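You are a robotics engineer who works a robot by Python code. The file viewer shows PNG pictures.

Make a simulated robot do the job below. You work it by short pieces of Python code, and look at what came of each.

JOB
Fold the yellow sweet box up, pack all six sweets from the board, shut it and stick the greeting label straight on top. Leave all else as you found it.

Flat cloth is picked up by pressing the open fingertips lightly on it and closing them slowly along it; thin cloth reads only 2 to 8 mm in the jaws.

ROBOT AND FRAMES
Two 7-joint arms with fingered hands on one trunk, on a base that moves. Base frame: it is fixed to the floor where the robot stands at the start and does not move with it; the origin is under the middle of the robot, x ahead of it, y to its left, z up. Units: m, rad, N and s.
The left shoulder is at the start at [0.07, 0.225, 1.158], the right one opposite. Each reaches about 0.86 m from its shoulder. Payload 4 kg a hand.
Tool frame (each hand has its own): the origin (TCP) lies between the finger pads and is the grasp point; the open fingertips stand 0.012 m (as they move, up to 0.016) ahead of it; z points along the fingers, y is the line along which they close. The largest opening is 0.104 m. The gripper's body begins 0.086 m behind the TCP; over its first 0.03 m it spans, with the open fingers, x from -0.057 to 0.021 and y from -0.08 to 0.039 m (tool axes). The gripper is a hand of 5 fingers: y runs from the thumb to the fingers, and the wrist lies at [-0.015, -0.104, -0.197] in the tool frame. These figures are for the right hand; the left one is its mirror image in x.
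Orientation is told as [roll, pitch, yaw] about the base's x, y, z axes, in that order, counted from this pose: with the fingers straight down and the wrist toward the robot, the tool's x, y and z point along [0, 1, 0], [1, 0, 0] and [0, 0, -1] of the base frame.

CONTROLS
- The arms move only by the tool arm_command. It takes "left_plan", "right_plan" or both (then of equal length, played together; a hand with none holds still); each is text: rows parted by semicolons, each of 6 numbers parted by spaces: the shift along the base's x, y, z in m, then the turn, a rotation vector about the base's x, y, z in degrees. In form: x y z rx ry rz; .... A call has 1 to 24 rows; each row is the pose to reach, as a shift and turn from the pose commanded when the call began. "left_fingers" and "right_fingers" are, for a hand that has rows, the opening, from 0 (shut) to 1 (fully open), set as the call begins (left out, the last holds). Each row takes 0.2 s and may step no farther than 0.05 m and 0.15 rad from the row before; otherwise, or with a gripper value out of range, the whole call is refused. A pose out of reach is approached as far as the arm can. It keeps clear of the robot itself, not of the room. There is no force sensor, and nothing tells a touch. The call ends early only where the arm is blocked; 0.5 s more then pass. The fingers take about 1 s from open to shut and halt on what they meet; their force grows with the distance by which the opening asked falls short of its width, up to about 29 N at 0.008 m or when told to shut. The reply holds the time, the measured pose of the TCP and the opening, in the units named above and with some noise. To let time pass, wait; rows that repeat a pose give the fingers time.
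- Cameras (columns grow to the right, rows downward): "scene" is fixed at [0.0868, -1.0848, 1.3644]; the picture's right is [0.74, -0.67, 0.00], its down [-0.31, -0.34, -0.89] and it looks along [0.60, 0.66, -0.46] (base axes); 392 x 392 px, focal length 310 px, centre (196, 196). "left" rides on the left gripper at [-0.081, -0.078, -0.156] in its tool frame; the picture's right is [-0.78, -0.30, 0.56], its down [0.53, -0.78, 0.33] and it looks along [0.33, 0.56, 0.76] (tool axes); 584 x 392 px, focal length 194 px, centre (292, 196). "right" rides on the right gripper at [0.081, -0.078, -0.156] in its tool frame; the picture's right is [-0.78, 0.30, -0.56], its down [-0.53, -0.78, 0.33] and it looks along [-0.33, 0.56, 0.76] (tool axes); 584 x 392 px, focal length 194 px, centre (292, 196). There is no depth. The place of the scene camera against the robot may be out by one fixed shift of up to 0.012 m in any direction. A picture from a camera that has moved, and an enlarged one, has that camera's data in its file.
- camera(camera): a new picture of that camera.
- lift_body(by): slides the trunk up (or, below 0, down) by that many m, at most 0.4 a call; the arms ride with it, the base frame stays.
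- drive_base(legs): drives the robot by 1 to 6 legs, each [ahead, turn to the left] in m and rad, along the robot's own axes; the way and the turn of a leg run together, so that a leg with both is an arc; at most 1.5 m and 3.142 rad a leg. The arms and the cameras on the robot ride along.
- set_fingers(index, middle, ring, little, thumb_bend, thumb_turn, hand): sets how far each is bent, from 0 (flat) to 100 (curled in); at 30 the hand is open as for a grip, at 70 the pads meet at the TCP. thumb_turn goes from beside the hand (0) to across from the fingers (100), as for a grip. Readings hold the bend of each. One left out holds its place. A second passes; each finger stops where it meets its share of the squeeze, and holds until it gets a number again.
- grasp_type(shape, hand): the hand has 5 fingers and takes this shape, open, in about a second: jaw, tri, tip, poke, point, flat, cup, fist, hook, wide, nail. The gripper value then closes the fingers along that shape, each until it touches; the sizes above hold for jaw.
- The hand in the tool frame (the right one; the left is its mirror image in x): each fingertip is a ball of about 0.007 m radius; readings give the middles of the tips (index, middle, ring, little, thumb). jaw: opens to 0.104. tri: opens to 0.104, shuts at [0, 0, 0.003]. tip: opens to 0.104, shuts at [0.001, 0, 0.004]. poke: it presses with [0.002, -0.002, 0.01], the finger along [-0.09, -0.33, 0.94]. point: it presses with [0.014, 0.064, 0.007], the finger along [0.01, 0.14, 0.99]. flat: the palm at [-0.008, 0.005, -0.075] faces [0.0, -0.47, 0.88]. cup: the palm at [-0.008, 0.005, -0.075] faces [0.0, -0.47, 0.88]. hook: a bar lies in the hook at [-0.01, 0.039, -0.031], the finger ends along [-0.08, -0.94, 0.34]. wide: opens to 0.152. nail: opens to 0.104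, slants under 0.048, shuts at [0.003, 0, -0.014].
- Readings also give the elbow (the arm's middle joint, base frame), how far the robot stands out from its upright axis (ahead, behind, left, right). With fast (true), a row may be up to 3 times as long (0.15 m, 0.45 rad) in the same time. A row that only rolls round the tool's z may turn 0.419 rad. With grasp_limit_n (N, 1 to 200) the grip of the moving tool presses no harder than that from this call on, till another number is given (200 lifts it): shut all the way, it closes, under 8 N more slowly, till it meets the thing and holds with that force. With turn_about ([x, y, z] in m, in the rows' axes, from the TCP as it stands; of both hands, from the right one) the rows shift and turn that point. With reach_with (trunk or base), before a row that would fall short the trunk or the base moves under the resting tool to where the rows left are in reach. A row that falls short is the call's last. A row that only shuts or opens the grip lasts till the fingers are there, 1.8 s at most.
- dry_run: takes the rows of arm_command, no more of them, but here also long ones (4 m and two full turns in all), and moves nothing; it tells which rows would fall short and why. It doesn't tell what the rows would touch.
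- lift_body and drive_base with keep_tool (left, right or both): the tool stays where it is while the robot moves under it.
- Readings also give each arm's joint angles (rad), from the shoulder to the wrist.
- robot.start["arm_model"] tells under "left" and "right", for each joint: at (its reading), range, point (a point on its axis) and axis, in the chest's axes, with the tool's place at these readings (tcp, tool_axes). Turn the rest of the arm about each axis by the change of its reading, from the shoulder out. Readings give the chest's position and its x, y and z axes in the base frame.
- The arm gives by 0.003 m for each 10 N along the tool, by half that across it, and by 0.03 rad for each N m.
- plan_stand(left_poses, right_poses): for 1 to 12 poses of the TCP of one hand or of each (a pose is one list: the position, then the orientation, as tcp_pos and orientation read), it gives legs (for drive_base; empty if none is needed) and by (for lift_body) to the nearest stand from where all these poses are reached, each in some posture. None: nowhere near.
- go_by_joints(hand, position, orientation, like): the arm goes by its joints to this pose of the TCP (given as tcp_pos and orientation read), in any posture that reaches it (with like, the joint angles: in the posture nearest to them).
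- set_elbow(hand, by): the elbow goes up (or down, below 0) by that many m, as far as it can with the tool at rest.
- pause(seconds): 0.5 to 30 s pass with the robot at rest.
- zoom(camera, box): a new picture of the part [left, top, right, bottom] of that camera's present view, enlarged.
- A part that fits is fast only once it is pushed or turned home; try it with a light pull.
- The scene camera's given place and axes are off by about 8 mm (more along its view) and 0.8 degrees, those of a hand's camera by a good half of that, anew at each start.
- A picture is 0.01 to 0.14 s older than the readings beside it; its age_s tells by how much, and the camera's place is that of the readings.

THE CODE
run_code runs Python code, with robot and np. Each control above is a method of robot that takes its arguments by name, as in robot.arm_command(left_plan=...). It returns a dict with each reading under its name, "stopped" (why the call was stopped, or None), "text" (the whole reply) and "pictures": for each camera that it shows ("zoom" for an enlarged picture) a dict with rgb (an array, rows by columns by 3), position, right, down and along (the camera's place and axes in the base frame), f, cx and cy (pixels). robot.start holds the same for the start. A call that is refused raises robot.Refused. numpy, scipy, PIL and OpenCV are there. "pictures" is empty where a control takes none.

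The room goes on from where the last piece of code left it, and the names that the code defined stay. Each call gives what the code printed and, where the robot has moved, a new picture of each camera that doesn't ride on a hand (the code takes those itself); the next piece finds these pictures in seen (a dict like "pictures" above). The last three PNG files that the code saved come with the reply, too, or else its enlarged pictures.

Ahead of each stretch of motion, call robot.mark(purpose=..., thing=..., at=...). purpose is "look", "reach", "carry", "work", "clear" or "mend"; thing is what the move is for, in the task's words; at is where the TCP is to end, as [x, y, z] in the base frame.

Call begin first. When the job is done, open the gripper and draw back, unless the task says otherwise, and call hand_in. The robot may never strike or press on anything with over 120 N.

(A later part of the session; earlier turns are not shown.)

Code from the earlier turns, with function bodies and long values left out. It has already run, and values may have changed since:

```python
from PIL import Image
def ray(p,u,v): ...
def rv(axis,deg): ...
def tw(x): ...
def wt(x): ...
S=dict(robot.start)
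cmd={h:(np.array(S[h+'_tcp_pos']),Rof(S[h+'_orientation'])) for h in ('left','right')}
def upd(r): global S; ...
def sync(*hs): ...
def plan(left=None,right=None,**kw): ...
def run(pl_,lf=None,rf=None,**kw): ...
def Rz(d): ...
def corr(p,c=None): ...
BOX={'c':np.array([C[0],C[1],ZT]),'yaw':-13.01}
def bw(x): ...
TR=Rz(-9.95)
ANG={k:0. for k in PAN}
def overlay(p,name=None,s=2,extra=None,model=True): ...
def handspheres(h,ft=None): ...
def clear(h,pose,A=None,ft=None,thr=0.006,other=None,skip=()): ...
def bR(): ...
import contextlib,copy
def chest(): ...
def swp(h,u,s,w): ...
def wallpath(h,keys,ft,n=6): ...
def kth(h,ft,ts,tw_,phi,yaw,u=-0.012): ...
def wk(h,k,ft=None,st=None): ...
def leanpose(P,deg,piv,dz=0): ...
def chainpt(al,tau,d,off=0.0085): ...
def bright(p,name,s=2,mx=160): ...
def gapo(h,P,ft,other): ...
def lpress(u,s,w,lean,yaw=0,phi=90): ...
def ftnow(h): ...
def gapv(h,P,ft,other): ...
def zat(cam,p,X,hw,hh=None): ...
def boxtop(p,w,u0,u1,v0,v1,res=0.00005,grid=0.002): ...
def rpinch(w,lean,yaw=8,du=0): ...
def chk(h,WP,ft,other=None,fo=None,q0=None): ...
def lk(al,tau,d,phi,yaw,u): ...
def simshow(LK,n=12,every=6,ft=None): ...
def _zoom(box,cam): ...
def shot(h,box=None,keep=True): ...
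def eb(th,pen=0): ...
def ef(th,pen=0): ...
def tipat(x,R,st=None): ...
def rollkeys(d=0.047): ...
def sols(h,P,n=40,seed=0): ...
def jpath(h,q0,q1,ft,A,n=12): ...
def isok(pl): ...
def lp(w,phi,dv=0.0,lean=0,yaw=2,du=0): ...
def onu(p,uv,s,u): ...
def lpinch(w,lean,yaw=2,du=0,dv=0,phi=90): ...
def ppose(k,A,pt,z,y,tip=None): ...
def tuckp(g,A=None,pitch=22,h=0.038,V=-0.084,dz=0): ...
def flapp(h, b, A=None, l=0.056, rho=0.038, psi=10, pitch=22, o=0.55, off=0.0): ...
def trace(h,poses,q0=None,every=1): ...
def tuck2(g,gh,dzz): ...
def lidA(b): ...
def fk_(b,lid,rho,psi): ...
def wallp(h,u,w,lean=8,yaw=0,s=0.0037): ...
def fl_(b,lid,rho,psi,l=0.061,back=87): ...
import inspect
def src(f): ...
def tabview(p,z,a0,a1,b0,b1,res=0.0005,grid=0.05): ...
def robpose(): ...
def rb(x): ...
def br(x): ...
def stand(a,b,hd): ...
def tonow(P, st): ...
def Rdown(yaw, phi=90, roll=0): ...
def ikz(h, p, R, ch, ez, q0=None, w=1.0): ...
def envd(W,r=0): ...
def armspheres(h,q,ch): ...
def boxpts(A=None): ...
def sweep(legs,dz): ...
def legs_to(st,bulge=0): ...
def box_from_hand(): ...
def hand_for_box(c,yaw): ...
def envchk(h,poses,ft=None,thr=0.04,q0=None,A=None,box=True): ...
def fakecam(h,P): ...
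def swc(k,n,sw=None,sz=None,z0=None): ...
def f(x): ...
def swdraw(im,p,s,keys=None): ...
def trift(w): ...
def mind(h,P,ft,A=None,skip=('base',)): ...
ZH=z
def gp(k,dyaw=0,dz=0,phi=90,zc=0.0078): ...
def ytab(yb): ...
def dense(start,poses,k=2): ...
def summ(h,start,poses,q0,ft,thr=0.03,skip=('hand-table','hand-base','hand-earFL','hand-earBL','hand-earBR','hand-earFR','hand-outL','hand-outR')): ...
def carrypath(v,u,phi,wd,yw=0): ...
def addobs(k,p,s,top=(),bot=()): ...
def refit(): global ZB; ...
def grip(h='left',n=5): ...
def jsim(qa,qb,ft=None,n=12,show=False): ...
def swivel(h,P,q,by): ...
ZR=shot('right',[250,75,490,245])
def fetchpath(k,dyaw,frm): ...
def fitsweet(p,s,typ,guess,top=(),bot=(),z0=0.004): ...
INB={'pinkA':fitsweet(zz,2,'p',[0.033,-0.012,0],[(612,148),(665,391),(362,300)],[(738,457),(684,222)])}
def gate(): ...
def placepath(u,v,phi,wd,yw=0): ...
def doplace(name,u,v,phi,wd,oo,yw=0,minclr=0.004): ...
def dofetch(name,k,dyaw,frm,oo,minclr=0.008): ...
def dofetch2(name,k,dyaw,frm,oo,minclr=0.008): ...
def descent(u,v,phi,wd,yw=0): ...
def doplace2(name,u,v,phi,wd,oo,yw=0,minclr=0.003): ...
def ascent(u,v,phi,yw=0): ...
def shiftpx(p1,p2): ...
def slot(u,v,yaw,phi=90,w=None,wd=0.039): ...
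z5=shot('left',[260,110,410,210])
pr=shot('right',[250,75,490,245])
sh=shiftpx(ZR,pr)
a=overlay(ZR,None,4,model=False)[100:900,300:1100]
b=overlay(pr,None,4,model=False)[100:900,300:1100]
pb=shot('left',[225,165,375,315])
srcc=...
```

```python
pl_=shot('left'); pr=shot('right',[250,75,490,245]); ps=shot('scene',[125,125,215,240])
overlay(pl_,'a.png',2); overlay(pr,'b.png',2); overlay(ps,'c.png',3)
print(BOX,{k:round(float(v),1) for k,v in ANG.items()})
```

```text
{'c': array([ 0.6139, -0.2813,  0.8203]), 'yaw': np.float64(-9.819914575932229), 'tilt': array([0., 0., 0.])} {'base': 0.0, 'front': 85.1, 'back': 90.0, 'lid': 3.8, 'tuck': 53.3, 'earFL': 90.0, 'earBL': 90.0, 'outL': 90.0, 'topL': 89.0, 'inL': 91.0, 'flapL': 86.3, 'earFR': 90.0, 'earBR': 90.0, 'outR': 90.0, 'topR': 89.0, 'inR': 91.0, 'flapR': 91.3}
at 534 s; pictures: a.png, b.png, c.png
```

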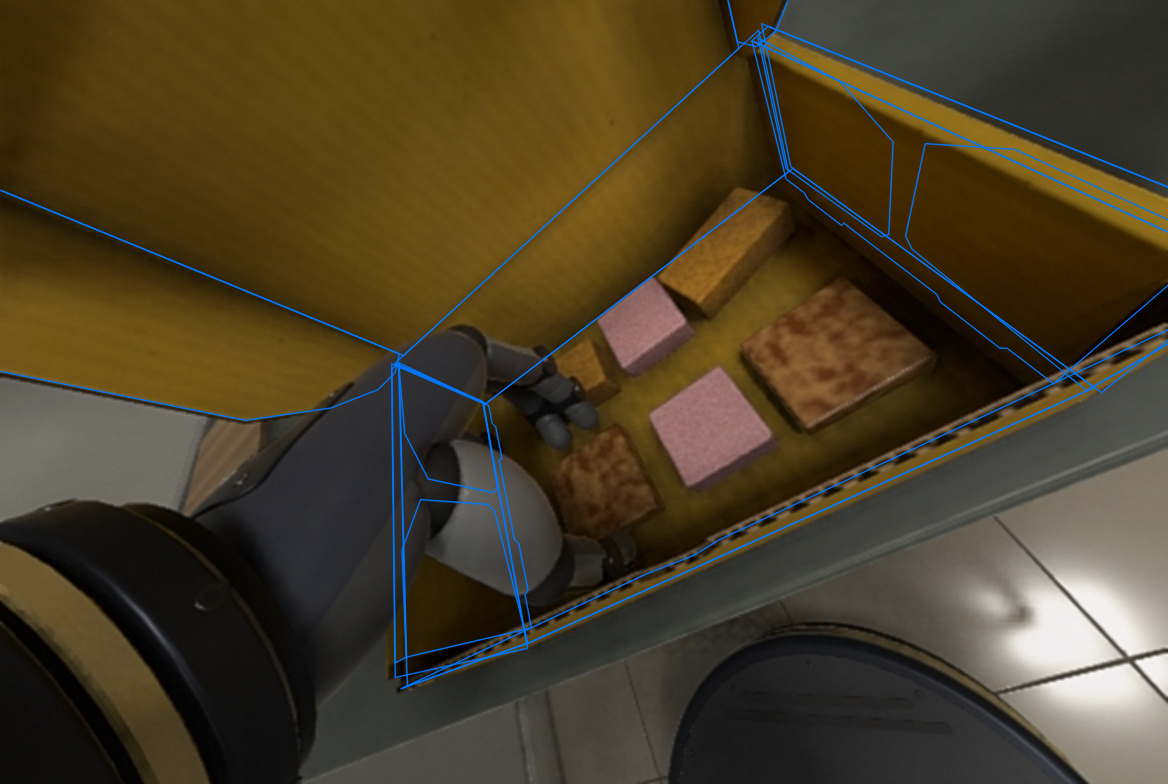

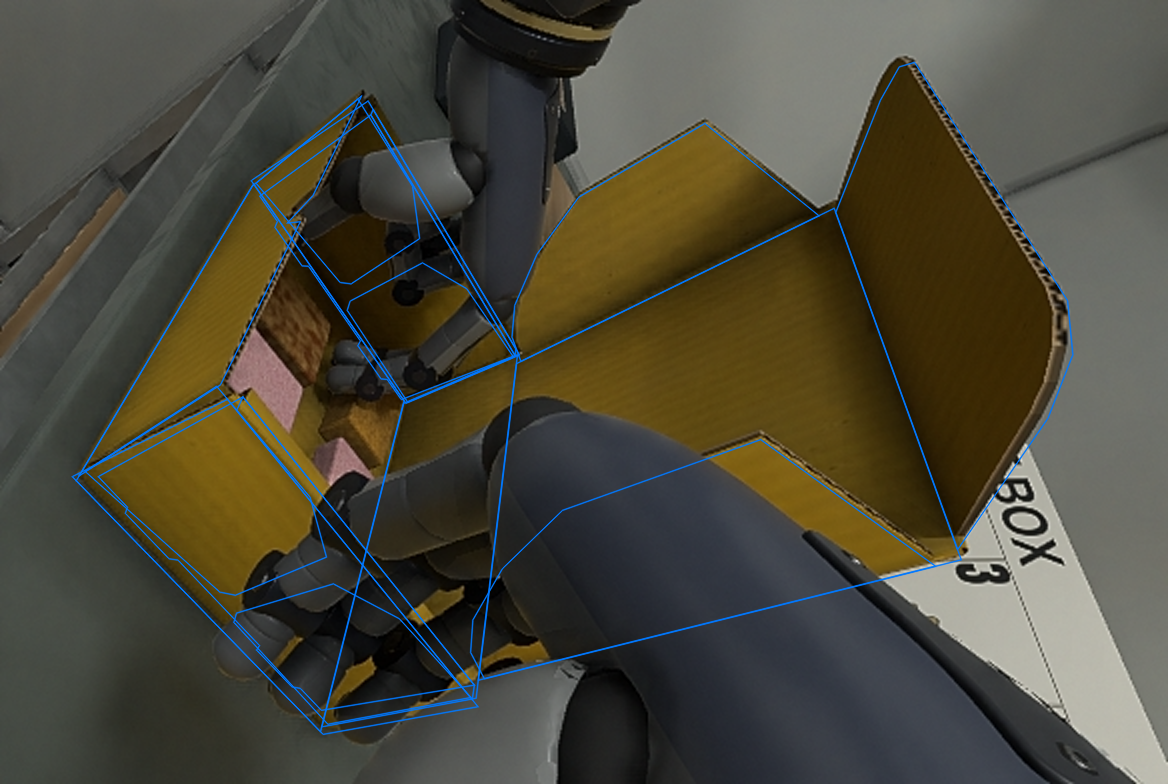

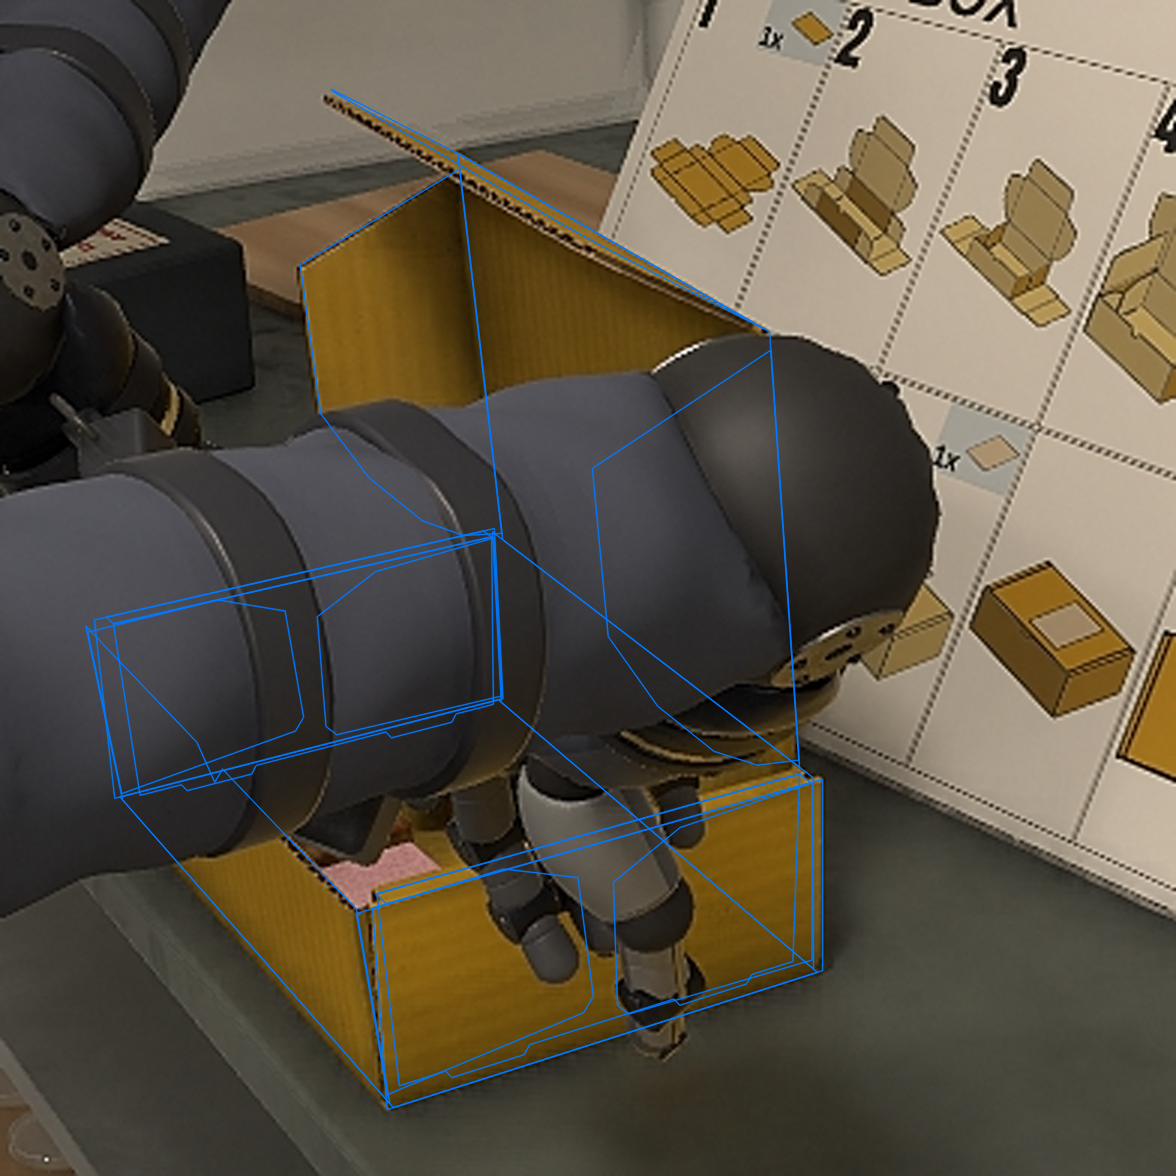

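```python
Pz=(tw([0.3831,1.1681,0.1156]),Rdown(-2)); c=corr(ZH)
def ontool(uv,x=0):
    o,d=ray(c,uv[0]/3,uv[1]/3); o=(o-Pz[0])@Pz[1]; d=d@Pz[1]; return o+d*(x-o[0])/d[0]
for nm,uv,x in (('tip',(437,967),0),('IP',(412,885),-0.0075),('MCP',(393,705),0),('base',(465,490),0),('itip',(775,928),-0.009),('iDIP',(814,872),-0.016),('iPIP',(822,750),-0.016)): print(nm,np.round(ontool(uv,x),4))
def segseg(p1,q1,p2,q2):
    best=None
    for a,b,c_,sw in ((p1,q1,p2,0),(p1,q1,q2,0),(p2,q2,p1,1),(p2,q2,q1,1)):
        d=b-a; t=min(max(((c_-a).conjugate()*d).real/abs(d)**2,0),1); x=a+d*t; dist=abs(x-c_)
        if best is None or dist<best[0]: best=(dist,c_,x) if sw else (dist,x,c_)
    return best   # distance, point on 1, point on 2
HG=0.076+0.0722j; LL=0.1496; LT=0.0645
def chain(th,ga):
    C=HG+LL*np.exp(1j*(np.pi-th)); return C,C+LT*np.exp(1j*(np.pi-th+ga))
def prof(o):  # capsules in tool (z + i y)
    w=0.104*o; T=0.003-1j*(w/2+0.007); B=-0.09-0.028j; T0=0.003-0.0357j; rot=((T-B)/(T0-B)); rot/=abs(rot)
    F=0.004+1j*(w/2+0.007)
    return [(T,T+(-0.0185-0.0062j)*rot,0.0075),(T+(-0.0185-0.0062j)*rot,T+(-0.052-0.009j)*rot,0.0078),(T+(-0.052-0.009j)*rot,B,0.0105),(F,F+(-0.016+0.009j),0.0075),(F+(-0.016+0.009j),F+(-0.04+0.018j),0.008)]
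def simclose(traj,mu=0.35,G=0.25,muw=0.4,err=0j,th0=86,ga0=55,nsub=60,front=85):
    th=np.radians(th0); ga=np.radians(ga0); gmax=2*ga; bmax=0.1; st={}; out=[]; K=4e4
    W0=-0.076+0.001j; W1=W0+0.071*np.exp(1j*np.radians(180-front))
    for (a,b) in zip(traj[:-1],traj[1:]):
        for t in np.arange(1,nsub+1)/nsub:
            p=a[0]+(b[0]-a[0])*t+err; ph=np.radians(a[1]+(b[1]-a[1])*t); e=np.exp(-1j*ph)
            caps=[(p+x*e,p+y*e,r,mu) for x,y,r in prof(a[2]+(b[2]-a[2])*t)]+[(W0,W1,0.001,muw)]
            for it in range(6):
                C,E=chain(th,ga); be=np.pi/2-th; bmax=max(bmax,be); gmax=max(gmax,ga)
                Q=np.array([(be-0.5*bmax)-G*(np.cos(th)+0.17*np.sin(th))+0.03,-(ga-0.5*gmax)]); Hs=np.eye(2)*1.0; Ft=0j; nst={}; cs=[]
                for i,(x,y,r,m) in enumerate(caps):
                    for j,(s0,s1) in enumerate(((HG,C),(C,E))):
                        if abs((x+y)/2-(s0+s1)/2)>0.13: continue
                        d,pc,pk=segseg(s0,s1,x,y); pen=r+0.001-d
                        if pen<=0: continue
                        n=(pc-pk)/d; tn=1j*n; X=pk+n*r; J=np.array([-1j*(X-HG),1j*(X-C) if j else 0j]); Jn=(J*np.conj(n)).real; Jt=(J*np.conj(tn)).real
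                        ec=(s1-s0)/abs(s1-s0); ek=(y-x)/abs(y-x); sl=0
                        if (i,j) in st: lc,lk,s_=st[(i,j)]; sl=s_+(((s0+lc*ec)-(x+lk*ek))*np.conj(tn)).real
                        N=K*pen; stick=abs(K*sl)<=m*N
                        if not stick: sl=np.sign(sl)*m*pen
                        nst[(i,j)]=((X-s0)/ec,(X-x)/ek,sl); Q=Q+N*Jn-K*sl*Jt; Hs=Hs+K*np.outer(Jn,Jn)+K*np.outer(Jt,Jt)*(1 if stick else 0.3); cs.append((i,j,round(abs(X-s0),3),round(N,1),'' if stick else 's'))
                        if i<5: Ft+=N*n-K*sl*tn
                st=nst; dq=np.linalg.solve(Hs+np.eye(2)*2,Q); dq*=min(1,0.004/max(np.abs(dq).max(),1e-9)); th+=dq[0]; ga+=dq[1]
        out.append((np.degrees(th),np.degrees(ga),chain(th,ga)[1],Ft,cs))
    return out
def at_edge(th,ga,phi,o,s):   # tuck edge on the back of the thumb's end segment, s from the tip
    E=chain(np.radians(th),np.radians(ga))[1]; T,I,r=prof(o)[0]; d=(I-T)/abs(I-T); pt=T+d*s+1j*d*(r+0.001); return (E-pt*np.exp(-1j*np.radians(phi)),phi,o)
def at_face(th,ga,phi,o,h,gap=0):
    C,E=chain(np.radians(th),np.radians(ga)); d=(E-C)/LT; return (C+d*h-1j*d*(0.0085+gap)-prof(o)[0][0]*np.exp(-1j*np.radians(phi)),phi,o)
def mktraj(o=0.5,s=0.014):
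    a=at_edge(86,55,-2,o,s); T=[(a[0]+0.012j,)+a[1:]]+[at_edge(86-(g-55)*0.03,g,-2,o,s) for g in (55,64,73,82,91,99)]
    T+=[at_face(t,g,p,o,h) for t,g,p,h in ((80,104,0,0.0495),(70,107,3,0.048),(60,108,6,0.0465),(50,108,10,0.0447),(41,108,14,0.043),(34,108,18,0.0416),(29,108,21,0.0406),(25,107,24,0.0398),(21.5,104,27,0.039))]
    return T
TJ=mktraj()
import time; t0=time.time()
for r_,tj in zip(simclose(TJ),TJ[1:]): print(np.round([tj[0].real,tj[0].imag],3),tj[1],'th %.1f ga %.1f'%r_[:2],np.round(r_[2],4),np.round(r_[3],1),r_[4])
print(time.time()-t0)
```

```text
tip [ 0.     -0.0367  0.0041]
IP [-0.0075 -0.0442 -0.0158]
MCP [ 0.     -0.0431 -0.0509]
base [ 0.     -0.0249 -0.0923]
itip [-0.009   0.0361  0.0034]
iDIP [-0.016   0.0422 -0.0094]
iPIP [-0.016   0.045  -0.0347]
[0.016 0.301] -2 th 85.3 ga 55.1 (0.0079+0.2537j) -0.1j [(0, 1, np.float64(0.065), np.float64(0.1), '')]
[0.011 0.291] -2 th 85.2 ga 63.9 (0.0035+0.2448j) (2.3-2.7j) [(0, 1, np.float64(0.065), np.float64(3.3), 's')]
[0.007 0.281] -2 th 84.5 ga 72.7 (-0.0016+0.2342j) (2.8-5.2j) [(0, 1, np.float64(0.065), np.float64(4.5), ''), (1, 1, np.float64(0.065), np.float64(1.4), '')]
[0.005 0.271] -2 th 84.2 ga 81.6 (-0.0037+0.2239j) (6.6-6.1j) [(0, 1, np.float64(0.065), np.float64(5.6), 's'), (1, 1, np.float64(0.065), np.float64(2.9), 's')]
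[0.004 0.26 ] -2 th 83.6 ga 90.5 (-0.0046+0.2132j) (8.3-7j) [(0, 1, np.float64(0.065), np.float64(3.3), 's'), (1, 1, np.float64(0.065), np.float64(7.0), 's')]
[0.005 0.251] -2 th 83.2 ga 98.4 (-0.004+0.2038j) (6.2-10.5j) [(0, 1, np.float64(0.065), np.float64(3.1), 's'), (1, 1, np.float64(0.065), np.float64(8.9), '')]
[-0.002  0.24 ] 0 th 78.1 ga 102.9 (-0.0134+0.1915j) (8.9-16.6j) [(0, 1, np.float64(0.044), np.float64(18.8), '')]
[-0.02   0.224] 3 th 71.3 ga 106.7 (-0.0245+0.1766j) (15.1-10.7j) [(0, 1, np.float64(0.051), np.float64(17.5), 's')]
[-0.036  0.206] 6 th 64.5 ga 108.1 (-0.0351+0.1628j) (15-7.6j) [(0, 1, np.float64(0.058), np.float64(15.8), 's')]
[-0.048  0.186] 10 th 57.1 ga 108.5 (-0.0455+0.1474j) (14.7-5.1j) [(0, 1, np.float64(0.063), np.float64(14.7), 's')]
[-0.056  0.167] 14 th 58.8 ga 81.6 (-0.0611+0.1751j) 0j []
[-0.06   0.151] 18 th 54.3 ga 87.3 (-0.0654+0.1587j) (11.4-11.1j) [(3, 1, np.float64(0.037), np.float64(15.5), '')]
[-0.062  0.138] 21 th 51.0 ga 100.4 (-0.0601+0.1395j) (17.6-15.2j) [(3, 1, np.float64(0.034), np.float64(23.2), '')]
[-0.063  0.129] 24 th 47.6 ga 111.9 (-0.0529+0.1245j) (24.5-19.2j) [(3, 1, np.float64(0.032), np.float64(30.4), '')]
[-0.064  0.12 ] 27 th 45.9 ga 119.0 (-0.0468+0.1179j) (25-17.8j) [(3, 1, np.float64(0.036), np.float64(29.1), '')]
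1.2940542697906494
at 534 s; pictures: none, as the robot has not moved
```

```python
def prof(o):
    w=0.104*o; T=0.003-1j*(w/2+0.007); B=-0.092-0.025j; T0=0.003-0.0357j; rot=((T-B)/(T0-B)); rot/=abs(rot)
    F=0.004+1j*(w/2+0.007); I=T+(-0.0198-0.007j)*rot; M=T+(-0.055-0.0064j)*rot
    return [(T,I,0.0072),(I,M,0.0078),(M,B,0.011),(F,F+(-0.014+0.007j),0.0072),(F+(-0.014+0.007j),F+(-0.04+0.016j),0.008)]
def simclose(traj,mu=0.35,G=0.25,muw=0.4,err=0j,th0=86,ga0=55,nsub=40,front=85,K=3e4):
    th=np.radians(th0); ga=np.radians(ga0); gmax=2*ga; bmax=0.1; st={}; out=[]
    W0=-0.076+0.001j; W1=W0+0.071*np.exp(1j*np.radians(180-front)); off=G*(np.cos(th)+0.17*np.sin(th))-(np.pi/2-th-0.05)
    for (a,b) in zip(traj[:-1],traj[1:]):
        for t in np.arange(1,nsub+1)/nsub:
            p=a[0]+(b[0]-a[0])*t+err; ph=np.radians(a[1]+(b[1]-a[1])*t); e=np.exp(-1j*ph)
            caps=[(p+x*e,p+y*e,r,mu) for x,y,r in prof(a[2]+(b[2]-a[2])*t)]+[(W0,W1,0.001,muw)]
            q_0=np.array([th,ga]); D=1.5
            for it in range(14):
                C,E=chain(th,ga); be=np.pi/2-th
                Q=np.array([(be-0.5*max(bmax,be))-G*(np.cos(th)+0.17*np.sin(th))+off,-(ga-0.5*max(gmax,ga))])-D*(np.array([th,ga])-q_0); Hs=np.eye(2)*(1+D); Ft=0j; nst={}; cs=[]
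                for i,(x,y,r,m) in enumerate(caps):
                    for j,(s0,s1) in enumerate(((HG,C),(C,E))):
                        if abs((x+y)/2-(s0+s1)/2)>0.13: continue
                        d,pc,pk=segseg(s0,s1,x,y); pen=r+0.001-d
                        if pen<=0: continue
                        n=(pc-pk)/d; tn=1j*n; X=pk+n*r; J=np.array([-1j*(X-HG),1j*(X-C) if j else 0j]); Jn=(J*np.conj(n)).real; Jt=(J*np.conj(tn)).real
                        ec=(s1-s0)/abs(s1-s0); ek=(y-x)/abs(y-x); sl=0
                        if (i,j) in st: lc,lk,s_=st[(i,j)]; sl=s_+(((s0+lc*ec)-(x+lk*ek))*np.conj(tn)).real
                        N=K*pen; stick=abs(sl)<=m*pen
                        if not stick: sl=np.sign(sl)*m*pen
                        nst[(i,j)]=((X-s0)/ec,(X-x)/ek,sl); Q=Q+N*Jn-K*sl*Jt
                        Hs=Hs+(K*np.outer(Jn,Jn)+K*np.outer(Jt,Jt) if stick else K*np.outer(Jn-np.sign(sl)*m*Jt,Jn)+0.02*K*np.outer(Jt,Jt)); cs.append('%d-%s h%.3f N%.1f%s'%(i,'lid' if j==0 else 'tuck',abs(X-s0),N,'' if stick else ' slip'))
                        if i<5: Ft+=N*n-K*sl*tn
                dq=np.linalg.solve(Hs,Q); dq*=min(1,0.003/max(np.abs(dq).max(),1e-12))*(1 if it<7 else 0.5); th+=dq[0]; ga+=dq[1]
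                if np.abs(dq).max()<2e-6: break
            st=nst; bmax=max(bmax,np.pi/2-th); gmax=max(gmax,ga)
        out.append((np.degrees(th),np.degrees(ga),chain(th,ga)[1],Ft,cs))
    return out
TJ=mktraj()
for r_,tj in zip(simclose(TJ),TJ[1:]): print(np.round([tj[0].real,tj[0].imag],3),tj[1],'th %.1f ga %.1f'%r_[:2],np.round(r_[2],4),np.round(r_[3],1),r_[4])
```

```text
[0.016 0.301] -2 th 86.0 ga 55.0 (0.0103+0.2547j) -0j ['0-tuck h0.065 N0.0']
[0.01  0.291] -2 th 86.0 ga 63.8 (0.0059+0.2458j) (1.3-3.2j) ['0-tuck h0.065 N3.5']
[0.007 0.281] -2 th 85.8 ga 72.8 (0.0022+0.2359j) (2.5-5.6j) ['0-tuck h0.065 N6.2']
[0.005 0.271] -2 th 85.6 ga 81.8 (0.0001+0.2256j) (3.7-7.6j) ['0-tuck h0.065 N8.5']
[0.004 0.26 ] -2 th 85.4 ga 90.8 (-0.0002+0.2153j) (4.9-9.4j) ['0-tuck h0.065 N10.5']
[0.005 0.251] -2 th 85.2 ga 98.8 (0.0008+0.2062j) (6-10.8j) ['0-tuck h0.065 N12.3']
[-0.002  0.24 ] 0 th 80.9 ga 103.3 (-0.0074+0.1953j) (7.8-14.5j) ['0-tuck h0.052 N16.3']
[-0.02   0.224] 3 th 70.7 ga 106.0 (-0.0261+0.176j) (10.7-14.3j) ['0-tuck h0.050 N17.9']
[-0.036  0.206] 6 th 60.6 ga 106.9 (-0.042+0.1559j) (13.3-13.2j) ['0-tuck h0.048 N18.8']
[-0.048  0.186] 10 th 50.6 ga 106.8 (-0.0548+0.1342j) (15.6-11.6j) ['0-tuck h0.046 N19.4']
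[-0.056  0.167] 14 th 41.6 ga 106.7 (-0.063+0.1131j) (17.6-9.8j) ['0-tuck h0.045 N20.1']
[-0.06   0.151] 18 th 34.7 ga 106.6 (-0.067+0.0959j) (19-8.3j) ['0-tuck h0.044 N20.7']
[-0.062  0.138] 21 th 29.7 ga 106.6 (-0.0686+0.0834j) (20.1-7.1j) ['0-tuck h0.043 N21.1']
[-0.063  0.129] 24 th 25.7 ga 105.6 (-0.0701+0.0735j) (20.4-5.9j) ['0-tuck h0.042 N21.1']
[-0.064  0.12 ] 27 th 22.3 ga 102.7 (-0.0731+0.0654j) (19.6-4.8j) ['0-tuck h0.041 N20.1']
at 534 s; pictures: none, as the robot has not moved
```

```python
for s_ in (0.013,0.016):
  TJ=mktraj(s=s_)
  for mu,G,err in ((0.25,0.1,0j),(0.25,0.35,0j),(0.8,0.25,0j),(0.35,0.25,0.004),(0.35,0.25,-0.004),(0.35,0.25,0.004j),(0.35,0.25,-0.004j),(0.3,0.25,0.007),(0.3,0.25,-0.007)):
    o_=simclose(TJ,mu=mu,G=G,err=err,nsub=25); print(s_,mu,G,err,' | '.join('th %.0f ga %.0f'%o_[i][:2] for i in (5,8,11,14)),np.round(o_[13][2],4),o_[14][4])
```

```text
0.013 0.25 0.1 0j th 85 ga 99 | th 61 ga 107 | th 35 ga 107 | th 22 ga 103 (-0.0701+0.0738j) ['0-tuck h0.042 N19.9']
0.013 0.25 0.35 0j th 85 ga 99 | th 61 ga 107 | th 35 ga 107 | th 22 ga 103 (-0.0701+0.0736j) ['0-tuck h0.041 N20.0']
0.013 0.8 0.25 0j th 85 ga 99 | th 61 ga 107 | th 35 ga 107 | th 22 ga 103 (-0.0701+0.0739j) ['0-tuck h0.042 N19.9']
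0.013 0.35 0.25 0.004 th 85 ga 100 | th 60 ga 111 | th 33 ga 112 | th 21 ga 108 (-0.0634+0.0686j) ['0-tuck h0.036 N25.4']
0.013 0.35 0.25 -0.004 th 86 ga 97 | th 62 ga 104 | th 36 ga 103 | th 24 ga 99 (-0.0748+0.0795j) ['0-tuck h0.048 N15.9']
0.013 0.35 0.25 0.004j th 87 ga 96 | th 63 ga 104 | th 38 ga 105 | th 25 ga 103 (-0.0705+0.0818j) ['0-tuck h0.046 N18.0']
0.013 0.35 0.25 (-0-0.004j) th 85 ga 102 | th 60 ga 110 | th 34 ga 108 | th 21 ga 103 (-0.0692+0.0707j) ['0-tuck h0.042 N19.7']
0.013 0.3 0.25 0.007 th 85 ga 102 | th 60 ga 114 | th 34 ga 116 | th 22 ga 113 (-0.059+0.0711j) ['0-tuck h0.038 N25.0']
0.013 0.3 0.25 -0.007 th 86 ga 97 | th 63 ga 103 | th 38 ga 100 | th 26 ga 96 (-0.0771+0.084j) ['0-tuck h0.053 N13.6']
0.016 0.25 0.1 0j th 85 ga 99 | th 60 ga 107 | th 34 ga 107 | th 22 ga 103 (-0.0702+0.072j) ['0-tuck h0.040 N20.8']
0.016 0.25 0.35 0j th 85 ga 99 | th 59 ga 107 | th 34 ga 107 | th 21 ga 102 (-0.0702+0.0707j) ['0-tuck h0.038 N21.4']
0.016 0.8 0.25 0j th 85 ga 99 | th 60 ga 107 | th 34 ga 107 | th 21 ga 103 (-0.0702+0.0712j) ['0-tuck h0.039 N21.2']
0.016 0.35 0.25 0.004 th 85 ga 100 | th 59 ga 111 | th 33 ga 112 | th 20 ga 109 (-0.0632+0.0677j) ['0-tuck h0.035 N26.1']
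0.016 0.35 0.25 -0.004 th 86 ga 97 | th 61 ga 104 | th 35 ga 102 | th 23 ga 98 (-0.0754+0.0765j) ['0-tuck h0.045 N16.7']
0.016 0.35 0.25 0.004j th 87 ga 96 | th 62 ga 104 | th 37 ga 105 | th 24 ga 102 (-0.071+0.0788j) ['0-tuck h0.043 N19.2']
0.016 0.35 0.25 (-0-0.004j) th 85 ga 102 | th 59 ga 110 | th 32 ga 108 | th 20 ga 103 (-0.0692+0.0677j) ['0-tuck h0.039 N21.1']
0.016 0.3 0.25 0.007 th 57 ga 59 | th 36 ga 55 | th 14 ga 55 | th 4 ga 46 (-0.1154+0.0411j) ['0-lid h0.147 N11.1 slip', '0-tuck h0.001 N7.7 slip', '5-tuck h0.013 N13.8 slip']
0.016 0.3 0.25 -0.007 th 86 ga 97 | th 61 ga 102 | th 36 ga 100 | th 24 ga 96 (-0.0781+0.0812j) ['0-tuck h0.050 N12.0 slip', '5-tuck h0.065 N4.8']
at 534 s; pictures: none, as the robot has not moved
```

```python
def at_lid(th,phi,o,l,gap=0):
    d=np.exp(1j*(np.pi-np.radians(th))); return (HG+d*l-1j*d*(0.0082+gap)-prof(o)[3][0]*np.exp(-1j*np.radians(phi)),phi,o)
def mktraj(o=0.42,s=0.012,p0=0):
    a=at_edge(86,55,p0,o,s); T=[(a[0]+0.012j,)+a[1:]]+[at_edge(86-(g-55)*0.03,g,p0,o,s) for g in (55,64,73,82,91,99)]
    T+=[at_face(t,g,p,o,h) for t,g,p,h in ((80,105,2,0.0515),(70,108,5,0.050),(60,108.5,8,0.0485),(50,108.5,11,0.0468),(41,108.5,14,0.0452),(34,108.5,17,0.0439),(29,108.5,20,0.043),(25,107,23,0.0422),(21,104,28,0.0412),(17.5,101,35,0.040))]
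    T+=[at_lid(t,p,o,l) for t,p,l in ((17,42,0.1375),(16.5,49,0.135),(15.5,55,0.134),(11,56,0.133),(6,56,0.133),(2,56,0.133),(-1,56,0.133))]
    return T
TJ=mktraj()
for r_,tj in zip(simclose(TJ),TJ[1:]):
    e=np.exp(-1j*np.radians(tj[1])); tt=tj[0]+prof(0.42)[0][0]*e; ff=tj[0]+prof(0.42)[3][0]*e
    print(np.round(tt,3),np.round(ff,3),tj[1],'th %.1f ga %.1f'%r_[:2],np.round(r_[2],4),r_[4])
for mu,G,err in ((0.25,0.1,0j),(0.8,0.25,0j),(0.35,0.25,0.004),(0.35,0.25,-0.004),(0.35,0.25,0.004j),(0.35,0.25,-0.004j)):
    o_=simclose(TJ,mu=mu,G=G,err=err,nsub=25); print(mu,G,err,' | '.join('th %.0f ga %.0f'%o_[i][:2] for i in (5,8,11,14,16,19,22)),np.round(o_[13][2],4))
```

```text
(0.018+0.267j) (0.019+0.325j) 0 th 86.0 ga 55.0 (0.0103+0.2547j) []
(0.013+0.258j) (0.014+0.315j) 0 th 86.0 ga 63.8 (0.0059+0.2458j) ['0-tuck h0.065 N3.4']
(0.009+0.248j) (0.01+0.305j) 0 th 85.8 ga 72.8 (0.0022+0.2359j) ['0-tuck h0.065 N6.1']
(0.007+0.237j) (0.008+0.295j) 0 th 85.6 ga 81.8 (0.0002+0.2257j) ['0-tuck h0.065 N8.5']
(0.006+0.227j) (0.007+0.284j) 0 th 85.4 ga 90.8 (-0.0002+0.2153j) ['0-tuck h0.065 N10.5']
(0.007+0.218j) (0.008+0.275j) 0 th 85.2 ga 98.8 (0.0008+0.2062j) ['0-tuck h0.065 N12.3']
(-0+0.205j) (0.003+0.263j) 2 th 80.8 ga 104.3 (-0.007+0.1942j) ['0-tuck h0.054 N16.1']
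(-0.02+0.189j) (-0.014+0.246j) 5 th 70.7 ga 107.1 (-0.0254+0.1751j) ['0-tuck h0.052 N17.5']
(-0.037+0.171j) (-0.028+0.228j) 8 th 60.6 ga 107.5 (-0.0415+0.1555j) ['0-tuck h0.050 N18.2']
(-0.052+0.151j) (-0.04+0.208j) 11 th 50.6 ga 107.4 (-0.0542+0.1339j) ['0-tuck h0.049 N18.8']
(-0.062+0.132j) (-0.047+0.188j) 14 th 41.7 ga 107.3 (-0.0623+0.1129j) ['0-tuck h0.047 N19.3']
(-0.068+0.116j) (-0.05+0.171j) 17 th 34.7 ga 107.3 (-0.0663+0.0958j) ['0-tuck h0.046 N19.8']
(-0.071+0.104j) (-0.05+0.158j) 20 th 29.7 ga 107.2 (-0.0679+0.0833j) ['0-tuck h0.045 N20.3']
(-0.074+0.095j) (-0.05+0.148j) 23 th 25.7 ga 105.7 (-0.07+0.0735j) ['0-tuck h0.044 N20.0']
(-0.077+0.086j) (-0.049+0.136j) 28 th 21.8 ga 102.9 (-0.0729+0.064j) ['0-tuck h0.043 N19.2']
(-0.08+0.078j) (-0.046+0.125j) 35 th 18.4 ga 100.0 (-0.0753+0.0555j) ['0-tuck h0.042 N18.4']
(-0.092+0.078j) (-0.053+0.12j) 42 th 17.1 ga 96.4 (-0.079+0.0529j) ['3-lid h0.138 N8.5 slip', '5-tuck h0.065 N13.2 slip']
(-0.095+0.081j) (-0.051+0.118j) 49 th 16.6 ga 96.3 (-0.0789+0.0515j) ['3-lid h0.135 N8.6 slip', '5-tuck h0.065 N13.1 slip']
(-0.099+0.084j) (-0.051+0.116j) 55 th 15.6 ga 96.2 (-0.0786+0.0488j) ['3-lid h0.134 N8.4', '5-tuck h0.065 N12.9 slip']
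(-0.101+0.074j) (-0.053+0.106j) 56 th 11.1 ga 95.1 (-0.0775+0.0369j) ['3-lid h0.133 N7.3', '5-tuck h0.065 N12.0 slip']
(-0.104+0.063j) (-0.055+0.094j) 56 th 6.1 ga 92.9 (-0.0763+0.0237j) ['3-lid h0.133 N6.2 slip', '5-tuck h0.065 N11.0 slip']
(-0.105+0.054j) (-0.057+0.085j) 56 th 2.1 ga 90.4 (-0.0754+0.0132j) ['3-lid h0.133 N5.5 slip', '5-tuck h0.065 N10.1 slip']
(-0.106+0.047j) (-0.057+0.078j) 56 th -0.9 ga 88.1 (-0.0747+0.0053j) ['3-lid h0.133 N5.0 slip', '5-tuck h0.065 N9.4 slip']
0.25 0.1 0j th 85 ga 99 | th 60 ga 107 | th 35 ga 107 | th 22 ga 103 | th 17 ga 96 | th 11 ga 95 | th -1 ga 88 (-0.07+0.0733j)
0.8 0.25 0j th 85 ga 99 | th 60 ga 107 | th 35 ga 107 | th 22 ga 103 | th 17 ga 96 | th 11 ga 95 | th -1 ga 88 (-0.07+0.0733j)
0.35 0.25 0.004 th 85 ga 100 | th 60 ga 111 | th 33 ga 112 | th 20 ga 108 | th 16 ga 96 | th 11 ga 95 | th -1 ga 88 (-0.0638+0.0691j)
0.35 0.25 -0.004 th 86 ga 97 | th 62 ga 105 | th 36 ga 103 | th 23 ga 99 | th 17 ga 96 | th 11 ga 95 | th -1 ga 88 (-0.0747+0.0778j)
0.35 0.25 0.004j th 87 ga 96 | th 63 ga 105 | th 38 ga 106 | th 25 ga 103 | th 19 ga 96 | th 13 ga 96 | th 1 ga 89 (-0.0703+0.081j)
0.35 0.25 (-0-0.004j) th 85 ga 102 | th 60 ga 110 | th 33 ga 109 | th 20 ga 103 | th 16 ga 96 | th 9 ga 94 | th -3 ga 87 (-0.0692+0.0698j)
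at 534 s; pictures: none, as the robot has not moved
```

```python
RH=np.array([[0,0,1.],[1,0,0],[0,1,0]])
def cpose(tj,V=0.05,psi=12):
    p,phi,o=tj; R=rv([0,1,0],phi)@Rz(psi)@RH; T=prof(o)[0][0]; t=p+T*np.exp(-1j*np.radians(phi))
    return (bw([t.real,V,t.imag])-bR()@R@np.array([0,T.imag,T.real]),bR()@R)
def Rfw(yaw,phi): return TR@Rz(yaw)@rv([0,1,0],phi)@RH   # fingers forward, thumb below
def backstop(lean=12,v=0.075,w=0.045,gap=0.001,yaw=-90,ft=None):
    ft=trift(0.02) if ft is None else ft; R=rv(bR()@[0,1,0],lean)@Rdown(ytab(yaw)); return (bw([0.077+0.0075+gap,v,w])-R@ft[0],R)
@contextlib.contextmanager
def atstand(leg,dz=0):
    old={k:copy.deepcopy(S[k]) for k in ('chest position','chest axes','robot x, y, heading')}; o,hd=robpose(); d,t=leg
    o2=o+Rz(hd+np.degrees(t)/2)@[d,0,0]; h2=hd+np.degrees(t)
    S['chest position']=[o2[0],o2[1],old['chest position'][2]+dz]; S['chest axes']=Rz(h2).T.tolist(); S['robot x, y, heading']=[o2[0],o2[1],np.radians(h2)]
    try: yield
    finally: S.update(old)
def feas(h,P,ezs=(-0.05,-0.12,-0.2),q0=None):
    s=''
    for ez in ezs:
        q,e,pts,m=ikz(h,*P[:2],chest(),ez,q0=q0); s+=' | %s e%.0f m%.2f el%s'%(np.round(q,1),e*1000,m,np.round(wt(pts[3]),2))
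    return 'wr%s'%np.round(br(pts[5]),2)+s
for leg in ([-0.12,-0.17],[-0.17,-0.1]):
  with atstand(leg):
    o,hd=robpose(); print('STAND',np.round(wt(o)[:2],3),round(hd+9.95,1))
    for i in (0,6,10,15,19,23): print('R',i,feas('right',cpose(TJ[i]),(-0.1,-0.2),q0=[0,0.9,-0.3,2.0,1.5,-0.8,0]))
    print('BS',feas('left',backstop(),(-0.05,-0.12)))
    for ps_ in (-10,-30):
        print('pick',ps_,feas('left',(tw([0.075,1.17,0.075]),Rfw(ps_,25)),(-0.12,-0.22),q0=[-0.3,0.8,0.3,1.8,1.2,-0.5,0]))
        print('lay ',ps_,feas('left',(tw([0.045,0.612,0.095]),Rfw(ps_-11,25)),(-0.12,-0.22),q0=[0.6,0.3,-1,1.8,0.3,-1,1.2]))
B=backstop(); N,X,r=handspheres('left',trift(0.02)); print(clear('left',B,None,trift(0.02),thr=0.015),envd(B[0]+X@B[1].T,r))
```

```text
STAND [-0.411  0.839] -24.8
R 0 wr[ 0.39 -0.05  1.02] | [ 1.3  0.4 -1.9  1.9  1.9  1.3 -0.9] e0 m0.66 el[-0.23  0.37  0.3 ] | [ 0.8  0.4 -1.4  1.9  1.6  0.9 -1. ] e0 m0.66 el[-0.29  0.39  0.2 ]
R 6 wr[ 0.38 -0.06  0.96] | [ 1.3  0.4 -2.1  1.8  1.8  1.5 -0.8] e0 m0.48 el[-0.21  0.39  0.3 ] | [ 0.9  0.5 -1.6  1.8  1.5  1.  -0.8] e0 m0.76 el[-0.29  0.39  0.2 ]
R 10 wr[ 0.32 -0.09  0.93] | [ 1.3  0.4 -2.3  1.9  2.   1.6 -0.8] e0 m0.28 el[-0.21  0.39  0.3 ] | [ 0.8  0.6 -1.7  1.9  1.6  1.1 -0.9] e0 m0.62 el[-0.32  0.37  0.2 ]
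R 15 wr[ 0.29 -0.1   0.93] | [ 1.3  0.4 -2.4  2.   2.2  1.5 -0.8] e0 m0.21 el[-0.22  0.39  0.3 ] | [ 0.8  0.6 -1.8  2.   1.9  1.  -1. ] e0 m0.56 el[-0.33  0.37  0.2 ]
R 19 wr[ 0.3  -0.09  1.02] | [ 1.2  0.6 -2.   2.2 -0.4 -1.1  2. ] e0 m0.36 el[-0.26  0.35  0.3 ] | [ 0.8  0.6 -1.5  2.2 -0.4 -0.9  1.5] e0 m0.36 el[-0.34  0.36  0.2 ]
R 23 wr[ 0.3  -0.1   0.98] | [ 1.3  0.5 -2.1  2.1 -0.5 -1.1  2.1] e0 m0.42 el[-0.25  0.36  0.3 ] | [ 0.8  0.6 -1.6  2.1 -0.5 -0.9  1.6] e0 m0.42 el[-0.34  0.36  0.2 ]
BS wr[0.6  0.27 1.06] | [ 1.4  0.6 -1.9  1.2  2.3 -0.8 -0.9] e0 m0.57 el[0.07 1.06 0.35] | [ 1.1  0.6 -1.3  1.2  1.8 -1.1 -0.8] e0 m0.95 el[0.05 1.07 0.28]
pick -10 wr[0.08 0.46 0.88] | [-1.1  0.8  0.2  1.9  1.1  1.  -0.3] e0 m0.03 el[-0.34  1.31  0.29] | [-0.9  0.2  0.6  1.9  0.2  0.6  0.4] e0 m0.29 el[-0.43  1.19  0.19]
lay  -10 wr[ 0.29 -0.01  0.9 ] | [ 1.1  0.1 -2.1  1.7 -0.7 -2.   2. ] e0 m0.02 el[0.01 0.92 0.23] | [ 0.8  0.2 -1.9  1.7 -0.9 -1.8  1.8] e0 m0.19 el[-0.01  0.96  0.19]
pick -30 wr[0.08 0.54 0.88] | [-1.1  0.8  0.4  1.6  0.6  1.   0.3] e0 m0.06 el[-0.33  1.31  0.29] | [-0.8  0.3  0.7  1.6  2.8 -0.9 -2.2] e0 m0.02 el[-0.39  1.21  0.17]
lay  -30 wr[0.3  0.06 0.9 ] | [ 1.2  0.2 -2.3  1.8 -0.8 -1.8  2.2] e0 m0.22 el[0.05 0.94 0.28] | [ 0.8  0.5 -1.8  1.8 -1.2 -1.3  1.9] e0 m0.66 el[-0.01  1.04  0.19]
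STAND [-0.46  0.85] -20.8
R 0 wr[ 0.44 -0.07  1.02] | [ 1.2  0.5 -1.8  1.7  1.9  1.2 -0.8] e0 m0.76 el[-0.25  0.39  0.3 ] | [ 0.8  0.5 -1.3  1.7  1.6  0.8 -0.9] e0 m0.78 el[-0.31  0.41  0.2 ]
R 6 wr[ 0.43 -0.08  0.96] | [ 1.3  0.4 -2.   1.6  1.8  1.4 -0.7] e0 m0.54 el[-0.24  0.41  0.3 ] | [ 0.8  0.5 -1.5  1.6  1.5  1.  -0.7] e0 m0.86 el[-0.31  0.41  0.2 ]
R 10 wr[ 0.36 -0.1   0.93] | [ 1.3  0.4 -2.2  1.8  2.   1.5 -0.8] e0 m0.36 el[-0.25  0.4   0.3 ] | [ 0.8  0.6 -1.6  1.8  1.6  1.  -0.9] e0 m0.71 el[-0.34  0.39  0.2 ]
R 15 wr[ 0.33 -0.11  0.93] | [ 1.3  0.4 -2.3  1.9 -1.  -1.4  2.4] e0 m0.30 el[-0.25  0.39  0.3 ] | [-0.1  0.2 -0.5  1.9  0.2 -0.   0. ] e0 m0.56 el[-0.49  0.58  0.08]
R 19 wr[ 0.35 -0.11  1.02] | [ 1.2  0.6 -1.9  2.1 -0.4 -1.   1.9] e0 m0.45 el[-0.29  0.36  0.3 ] | [ 0.7  0.6 -1.4  2.1 -0.3 -0.9  1.4] e0 m0.45 el[-0.36  0.38  0.2 ]
R 23 wr[ 0.34 -0.11  0.98] | [ 1.2  0.6 -2.   2.  -0.5 -1.   2.1] e0 m0.52 el[-0.28  0.37  0.3 ] | [ 0.8  0.6 -1.5  2.  -0.4 -0.8  1.6] e0 m0.52 el[-0.36  0.38  0.2 ]
BS wr[0.67 0.23 1.06] | [ 1.4  0.3 -2.1  0.6  2.7 -1.  -1.2] e0 m0.16 el[0.01 0.99 0.35] | [ 1.2  0.3 -1.1  0.6  1.7 -1.2 -1. ] e0 m0.60 el[-0.01  1.    0.28]
pick -10 wr[0.16 0.46 0.88] | [-0.9  1.  -0.   1.8  1.4  1.1 -0.4] e0 m0.26 el[-0.32  1.34  0.28] | [-0.8  0.5  0.4  1.8  0.6  0.6  0. ] e0 m0.40 el[-0.43  1.26  0.19]
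lay  -10 wr[ 0.33 -0.03  0.9 ] | [ 1.2 -0.  -2.3  1.5 -0.4 -1.9  2.2] e0 m0.11 el[-0.03  0.91  0.28] | [ 0.8  0.2 -1.8  1.5 -0.9 -1.6  1.9] e0 m0.40 el[-0.07  0.99  0.19]
pick -30 wr[0.17 0.54 0.88] | [-0.9  1.   0.1  1.6  0.8  1.   0.2] e0 m0.26 el[-0.32  1.34  0.29] | [-0.7  0.6  0.5  1.6 -0.   0.8  0.8] e0 m0.46 el[-0.4   1.27  0.19]
lay  -30 wr[0.35 0.05 0.9 ] | [ 1.2  0.2 -2.3  1.7 -0.8 -1.6  2.3] e0 m0.31 el[-0.01  0.98  0.29] | [ 0.8  0.4 -1.7  1.7 -1.2 -1.2  2. ] e0 m0.80 el[-0.07  1.06  0.19]
ind-back 1, ind-lid 6, thumb-earBL 11, thumb-outL 9, thumb-topL 14, thumb-inL 13, thumb-flapL 15 {'card': np.float64(0.03130845818039964), 'disp': np.float64(0.2668736082669306), 'wall': np.float64(0.5553814114300492), 'table': np.float64(0.033428704032232255)}
at 534 s; pictures: none, as the robot has not moved
```

```python
for yaw,lean,v,wd in ((-90,12,0.075,0.02),(-90,9,0.08,0.02),(-75,14,0.088,0.02),(-75,12,0.09,0.045),(-80,12,0.088,0.045),(-90,11,0.085,0.045)):
    ft=trift(wd); B=backstop(lean,v,0.045,0.001,yaw,ft); N,X,r=handspheres('left',ft); print(yaw,lean,v,wd,clear('left',B,None,ft,thr=0.015),round(envd(B[0]+X@B[1].T,r)['card'],3),np.round(wt(B[0]+B[1]@[0.015,-0.104,-0.197]),3))
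B=backstop(12,0.088,0.045,0.001,-80,trift(0.045))
for leg,dz in (([-0.16,0.0],0),([-0.16,0.0],-0.05),([-0.17,-0.1],-0.05)):
  with atstand(leg,dz):
    o,hd=robpose(); print('STAND',np.round(wt(o)[:2],3),round(hd+9.95,1),dz,'shoulder',np.round(wt(chest()[0]+chest()[1]@[0.07,0.225,0]),3))
    print('BS',feas('left',B,(-0.08,)))
    for ps_ in (-10,-25):
        print('pick',ps_,feas('left',(tw([0.075,1.17,0.075]),Rfw(ps_,14)),(-0.12,-0.22),q0=[-0.3,0.8,0.3,1.8,1.2,0.5,0]))
        print('lay ',ps_,feas('left',(tw([0.045,0.612,0.097]),Rfw(ps_-11,14)),(-0.12,-0.22),q0=[0.6,0.3,-1,1.8,2.2,1,-1.2]))
```

```text
-90 12 0.075 0.02 ind-back 1, ind-lid 6, thumb-earBL 11, thumb-outL 9, thumb-topL 14, thumb-inL 13, thumb-flapL 15 0.031 [0.246 0.83  0.236]
-90 9 0.08 0.02 ind-back 1, ind-lid 5, thumb-earBL 10, thumb-outL 8, thumb-topL 13, thumb-inL 14 0.033 [0.236 0.835 0.239]
-75 14 0.088 0.02 ind-back 1, ind-lid 10, thumb-earBL 4, thumb-outL 0, thumb-topL 9, thumb-inL 9 0.024 [0.221 0.845 0.241]
-75 12 0.09 0.045 ind-back 1, ind-lid 9 0.026 [0.211 0.859 0.243]
-80 12 0.088 0.045 ind-back 1, ind-lid 8 0.026 [0.223 0.857 0.241]
-90 11 0.085 0.045 ind-back 1, ind-lid 6 0.027 [0.242 0.852 0.237]
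STAND [-0.453  0.84 ] -15.1 0 shoulder [-0.327  1.039  0.405]
BS wr[0.65 0.19 1.06] | [ 1.3  0.4 -1.6  0.8  2.1 -1.  -0.8] e0 m0.75 el[-0.01  1.05  0.32]
pick -10 wr[0.21 0.45 0.84] | [-0.2  1.2 -0.9  1.6  1.5  1.5 -0.4] e0 m0.51 el[-0.25  1.34  0.28] | [-0.6  0.7  0.1  1.6  0.8  0.9 -0.1] e0 m0.55 el[-0.39  1.28  0.19]
lay  -10 wr[ 0.33 -0.05  0.86] | [ 1.2 -0.2 -2.5  1.4  2.7  2.  -0.8] e0 m0.02 el[-0.06  0.89  0.28] | [ 0.9  0.1 -1.9  1.4  2.1  1.7 -1.1] e0 m0.34 el[-0.09  0.97  0.19]
pick -25 wr[0.21 0.51 0.84] | [-0.3  1.2 -0.7  1.5  1.2  1.4 -0. ] e0 m0.62 el[-0.27  1.34  0.28] | [-0.6  0.7  0.1  1.5  0.4  1.   0.4] e0 m0.60 el[-0.38  1.28  0.19]
lay  -25 wr[0.34 0.   0.86] | [ 1.2 -0.1 -2.5  1.5  2.4  1.8 -0.7] e0 m0.09 el[-0.04  0.93  0.28] | [ 0.8  0.2 -1.9  1.5  1.9  1.4 -1. ] e0 m0.61 el[-0.08  1.02  0.19]
STAND [-0.453  0.84 ] -15.1 -0.05 shoulder [-0.327  1.039  0.355]
BS wr[0.65 0.19 1.06] | [ 1.3  0.4 -1.4  0.9  1.9 -1.1 -0.7] e0 m0.79 el[-0.01  1.06  0.27]
pick -10 wr[0.21 0.45 0.84] | [-0.7  1.1 -0.2  1.8  1.3  1.2 -0.4] e0 m0.44 el[-0.32  1.35  0.24] | [-0.7  0.6  0.3  1.8  0.7  0.7 -0. ] e0 m0.48 el[-0.42  1.27  0.14]
lay  -10 wr[ 0.33 -0.05  0.86] | [ 1.2 -0.1 -2.3  1.5  2.5  1.9 -1. ] e0 m0.06 el[-0.04  0.92  0.23] | [ 0.9  0.1 -1.8  1.5  2.   1.6 -1.3] e0 m0.41 el[-0.08  0.99  0.14]
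pick -25 wr[0.21 0.51 0.84] | [-0.7  1.1 -0.   1.7  1.   1.1  0. ] e0 m0.41 el[-0.33  1.35  0.24] | [-0.6  0.7  0.3  1.7  0.3  0.8  0.5] e0 m0.53 el[-0.4   1.27  0.14]
lay  -25 wr[0.34 0.   0.86] | [ 1.2  0.1 -2.2  1.6  2.3  1.7 -0.9] e0 m0.31 el[-0.03  0.98  0.23] | [ 0.8  0.3 -1.7  1.6  1.9  1.3 -1.1] e0 m0.68 el[-0.08  1.05  0.14]
STAND [-0.46  0.85] -20.8 -0.05 shoulder [-0.315  1.036  0.355]
BS wr[0.64 0.25 1.06] | [ 1.3  0.5 -1.4  1.   1.9 -1.1 -0.6] e0 m0.93 el[0.   1.08 0.27]
pick -10 wr[0.17 0.46 0.84] | [-0.9  1.   0.   1.8  1.3  1.2 -0.4] e0 m0.25 el[-0.33  1.34  0.24] | [-0.7  0.5  0.4  1.8  0.7  0.7  0. ] e0 m0.40 el[-0.42  1.26  0.14]
lay  -10 wr[ 0.34 -0.03  0.86] | [ 1.2  0.  -2.2  1.6  2.5  2.  -1. ] e0 m0.03 el[-0.03  0.92  0.23] | [ 0.8  0.2 -1.7  1.6  2.   1.6 -1.3] e0 m0.38 el[-0.07  0.99  0.14]
pick -25 wr[0.17 0.52 0.84] | [-0.9  1.   0.2  1.7  1.   1.1  0. ] e0 m0.24 el[-0.33  1.34  0.24] | [-0.7  0.6  0.5  1.7  0.2  0.8  0.5] e0 m0.44 el[-0.4   1.27  0.14]
lay  -25 wr[0.35 0.03 0.86] | [ 1.2  0.2 -2.2  1.6  2.3  1.7 -0.9] e0 m0.28 el[-0.01  0.97  0.23] | [ 0.8  0.4 -1.7  1.6  1.9  1.3 -1.2] e0 m0.69 el[-0.07  1.04  0.14]
at 534 s; pictures: none, as the robot has not moved
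```

```python
W_=[(bw([-0.0235,0.044,0.045]),Rdown(ytab(0)),0.02),(bw([-0.024,0.042,0.08]),Rdown(ytab(0)),0.03),(bw([-0.04,0.04,0.106]),Rdown(ytab(0)),0.03)]
pl=plan(left=W_); ok,t=isok(pl); print(ok,t,len(pl['left']),[mind('left',P,None) for P in pl['left']])
if ok:
    robot.mark(purpose='clear',thing='brown sweet',at=[float(x) for x in W_[-1][0]])
    r=run(pl)
    PL_FULL=shot('left'); bright(PL_FULL,'a.png',2,170)
    if not r.get('stopped'):
        o,hd=robpose(); robot.mark(purpose='reach',thing='lid of the sweet box',at=[float(x) for x in cmd['left'][0]+Rz(hd)@[-0.155,0,0]])
        upd(robot.drive_base(legs=[[-0.155,0.0]])); sync(); o,hd=robpose(); print(wt(o)[:2],hd+9.95,S['clock'])
        pl_=shot('left'); pr=shot('right'); ps=shot('scene',[125,125,215,240]); overlay(pl_,'b.png',2); overlay(ps,'c.png',3)
```

```text
True every row is in reach 5 [(np.float64(0.0068500690874032134), 'thumb1-front'), (np.float64(0.00949506534548094), 'thumb-front'), (np.float64(0.013294172231662916), 'thumb-front'), (np.float64(0.015556667433778114), 'thumb-front'), (np.float64(0.023315361661246467), 'thumb-front')]
left T [0.0572 0.6718 0.1062] err mm [ 1.5 -1.4  0.2] deg 0.11 w 0.0531 q [ 1.47  0.1  -1.85  2.12  0.86 -1.83  2.31]
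[-0.4487  0.8349] -15.374734544782388 537.1
at 537 s; pictures: scene, a.png, b.png, c.png
```

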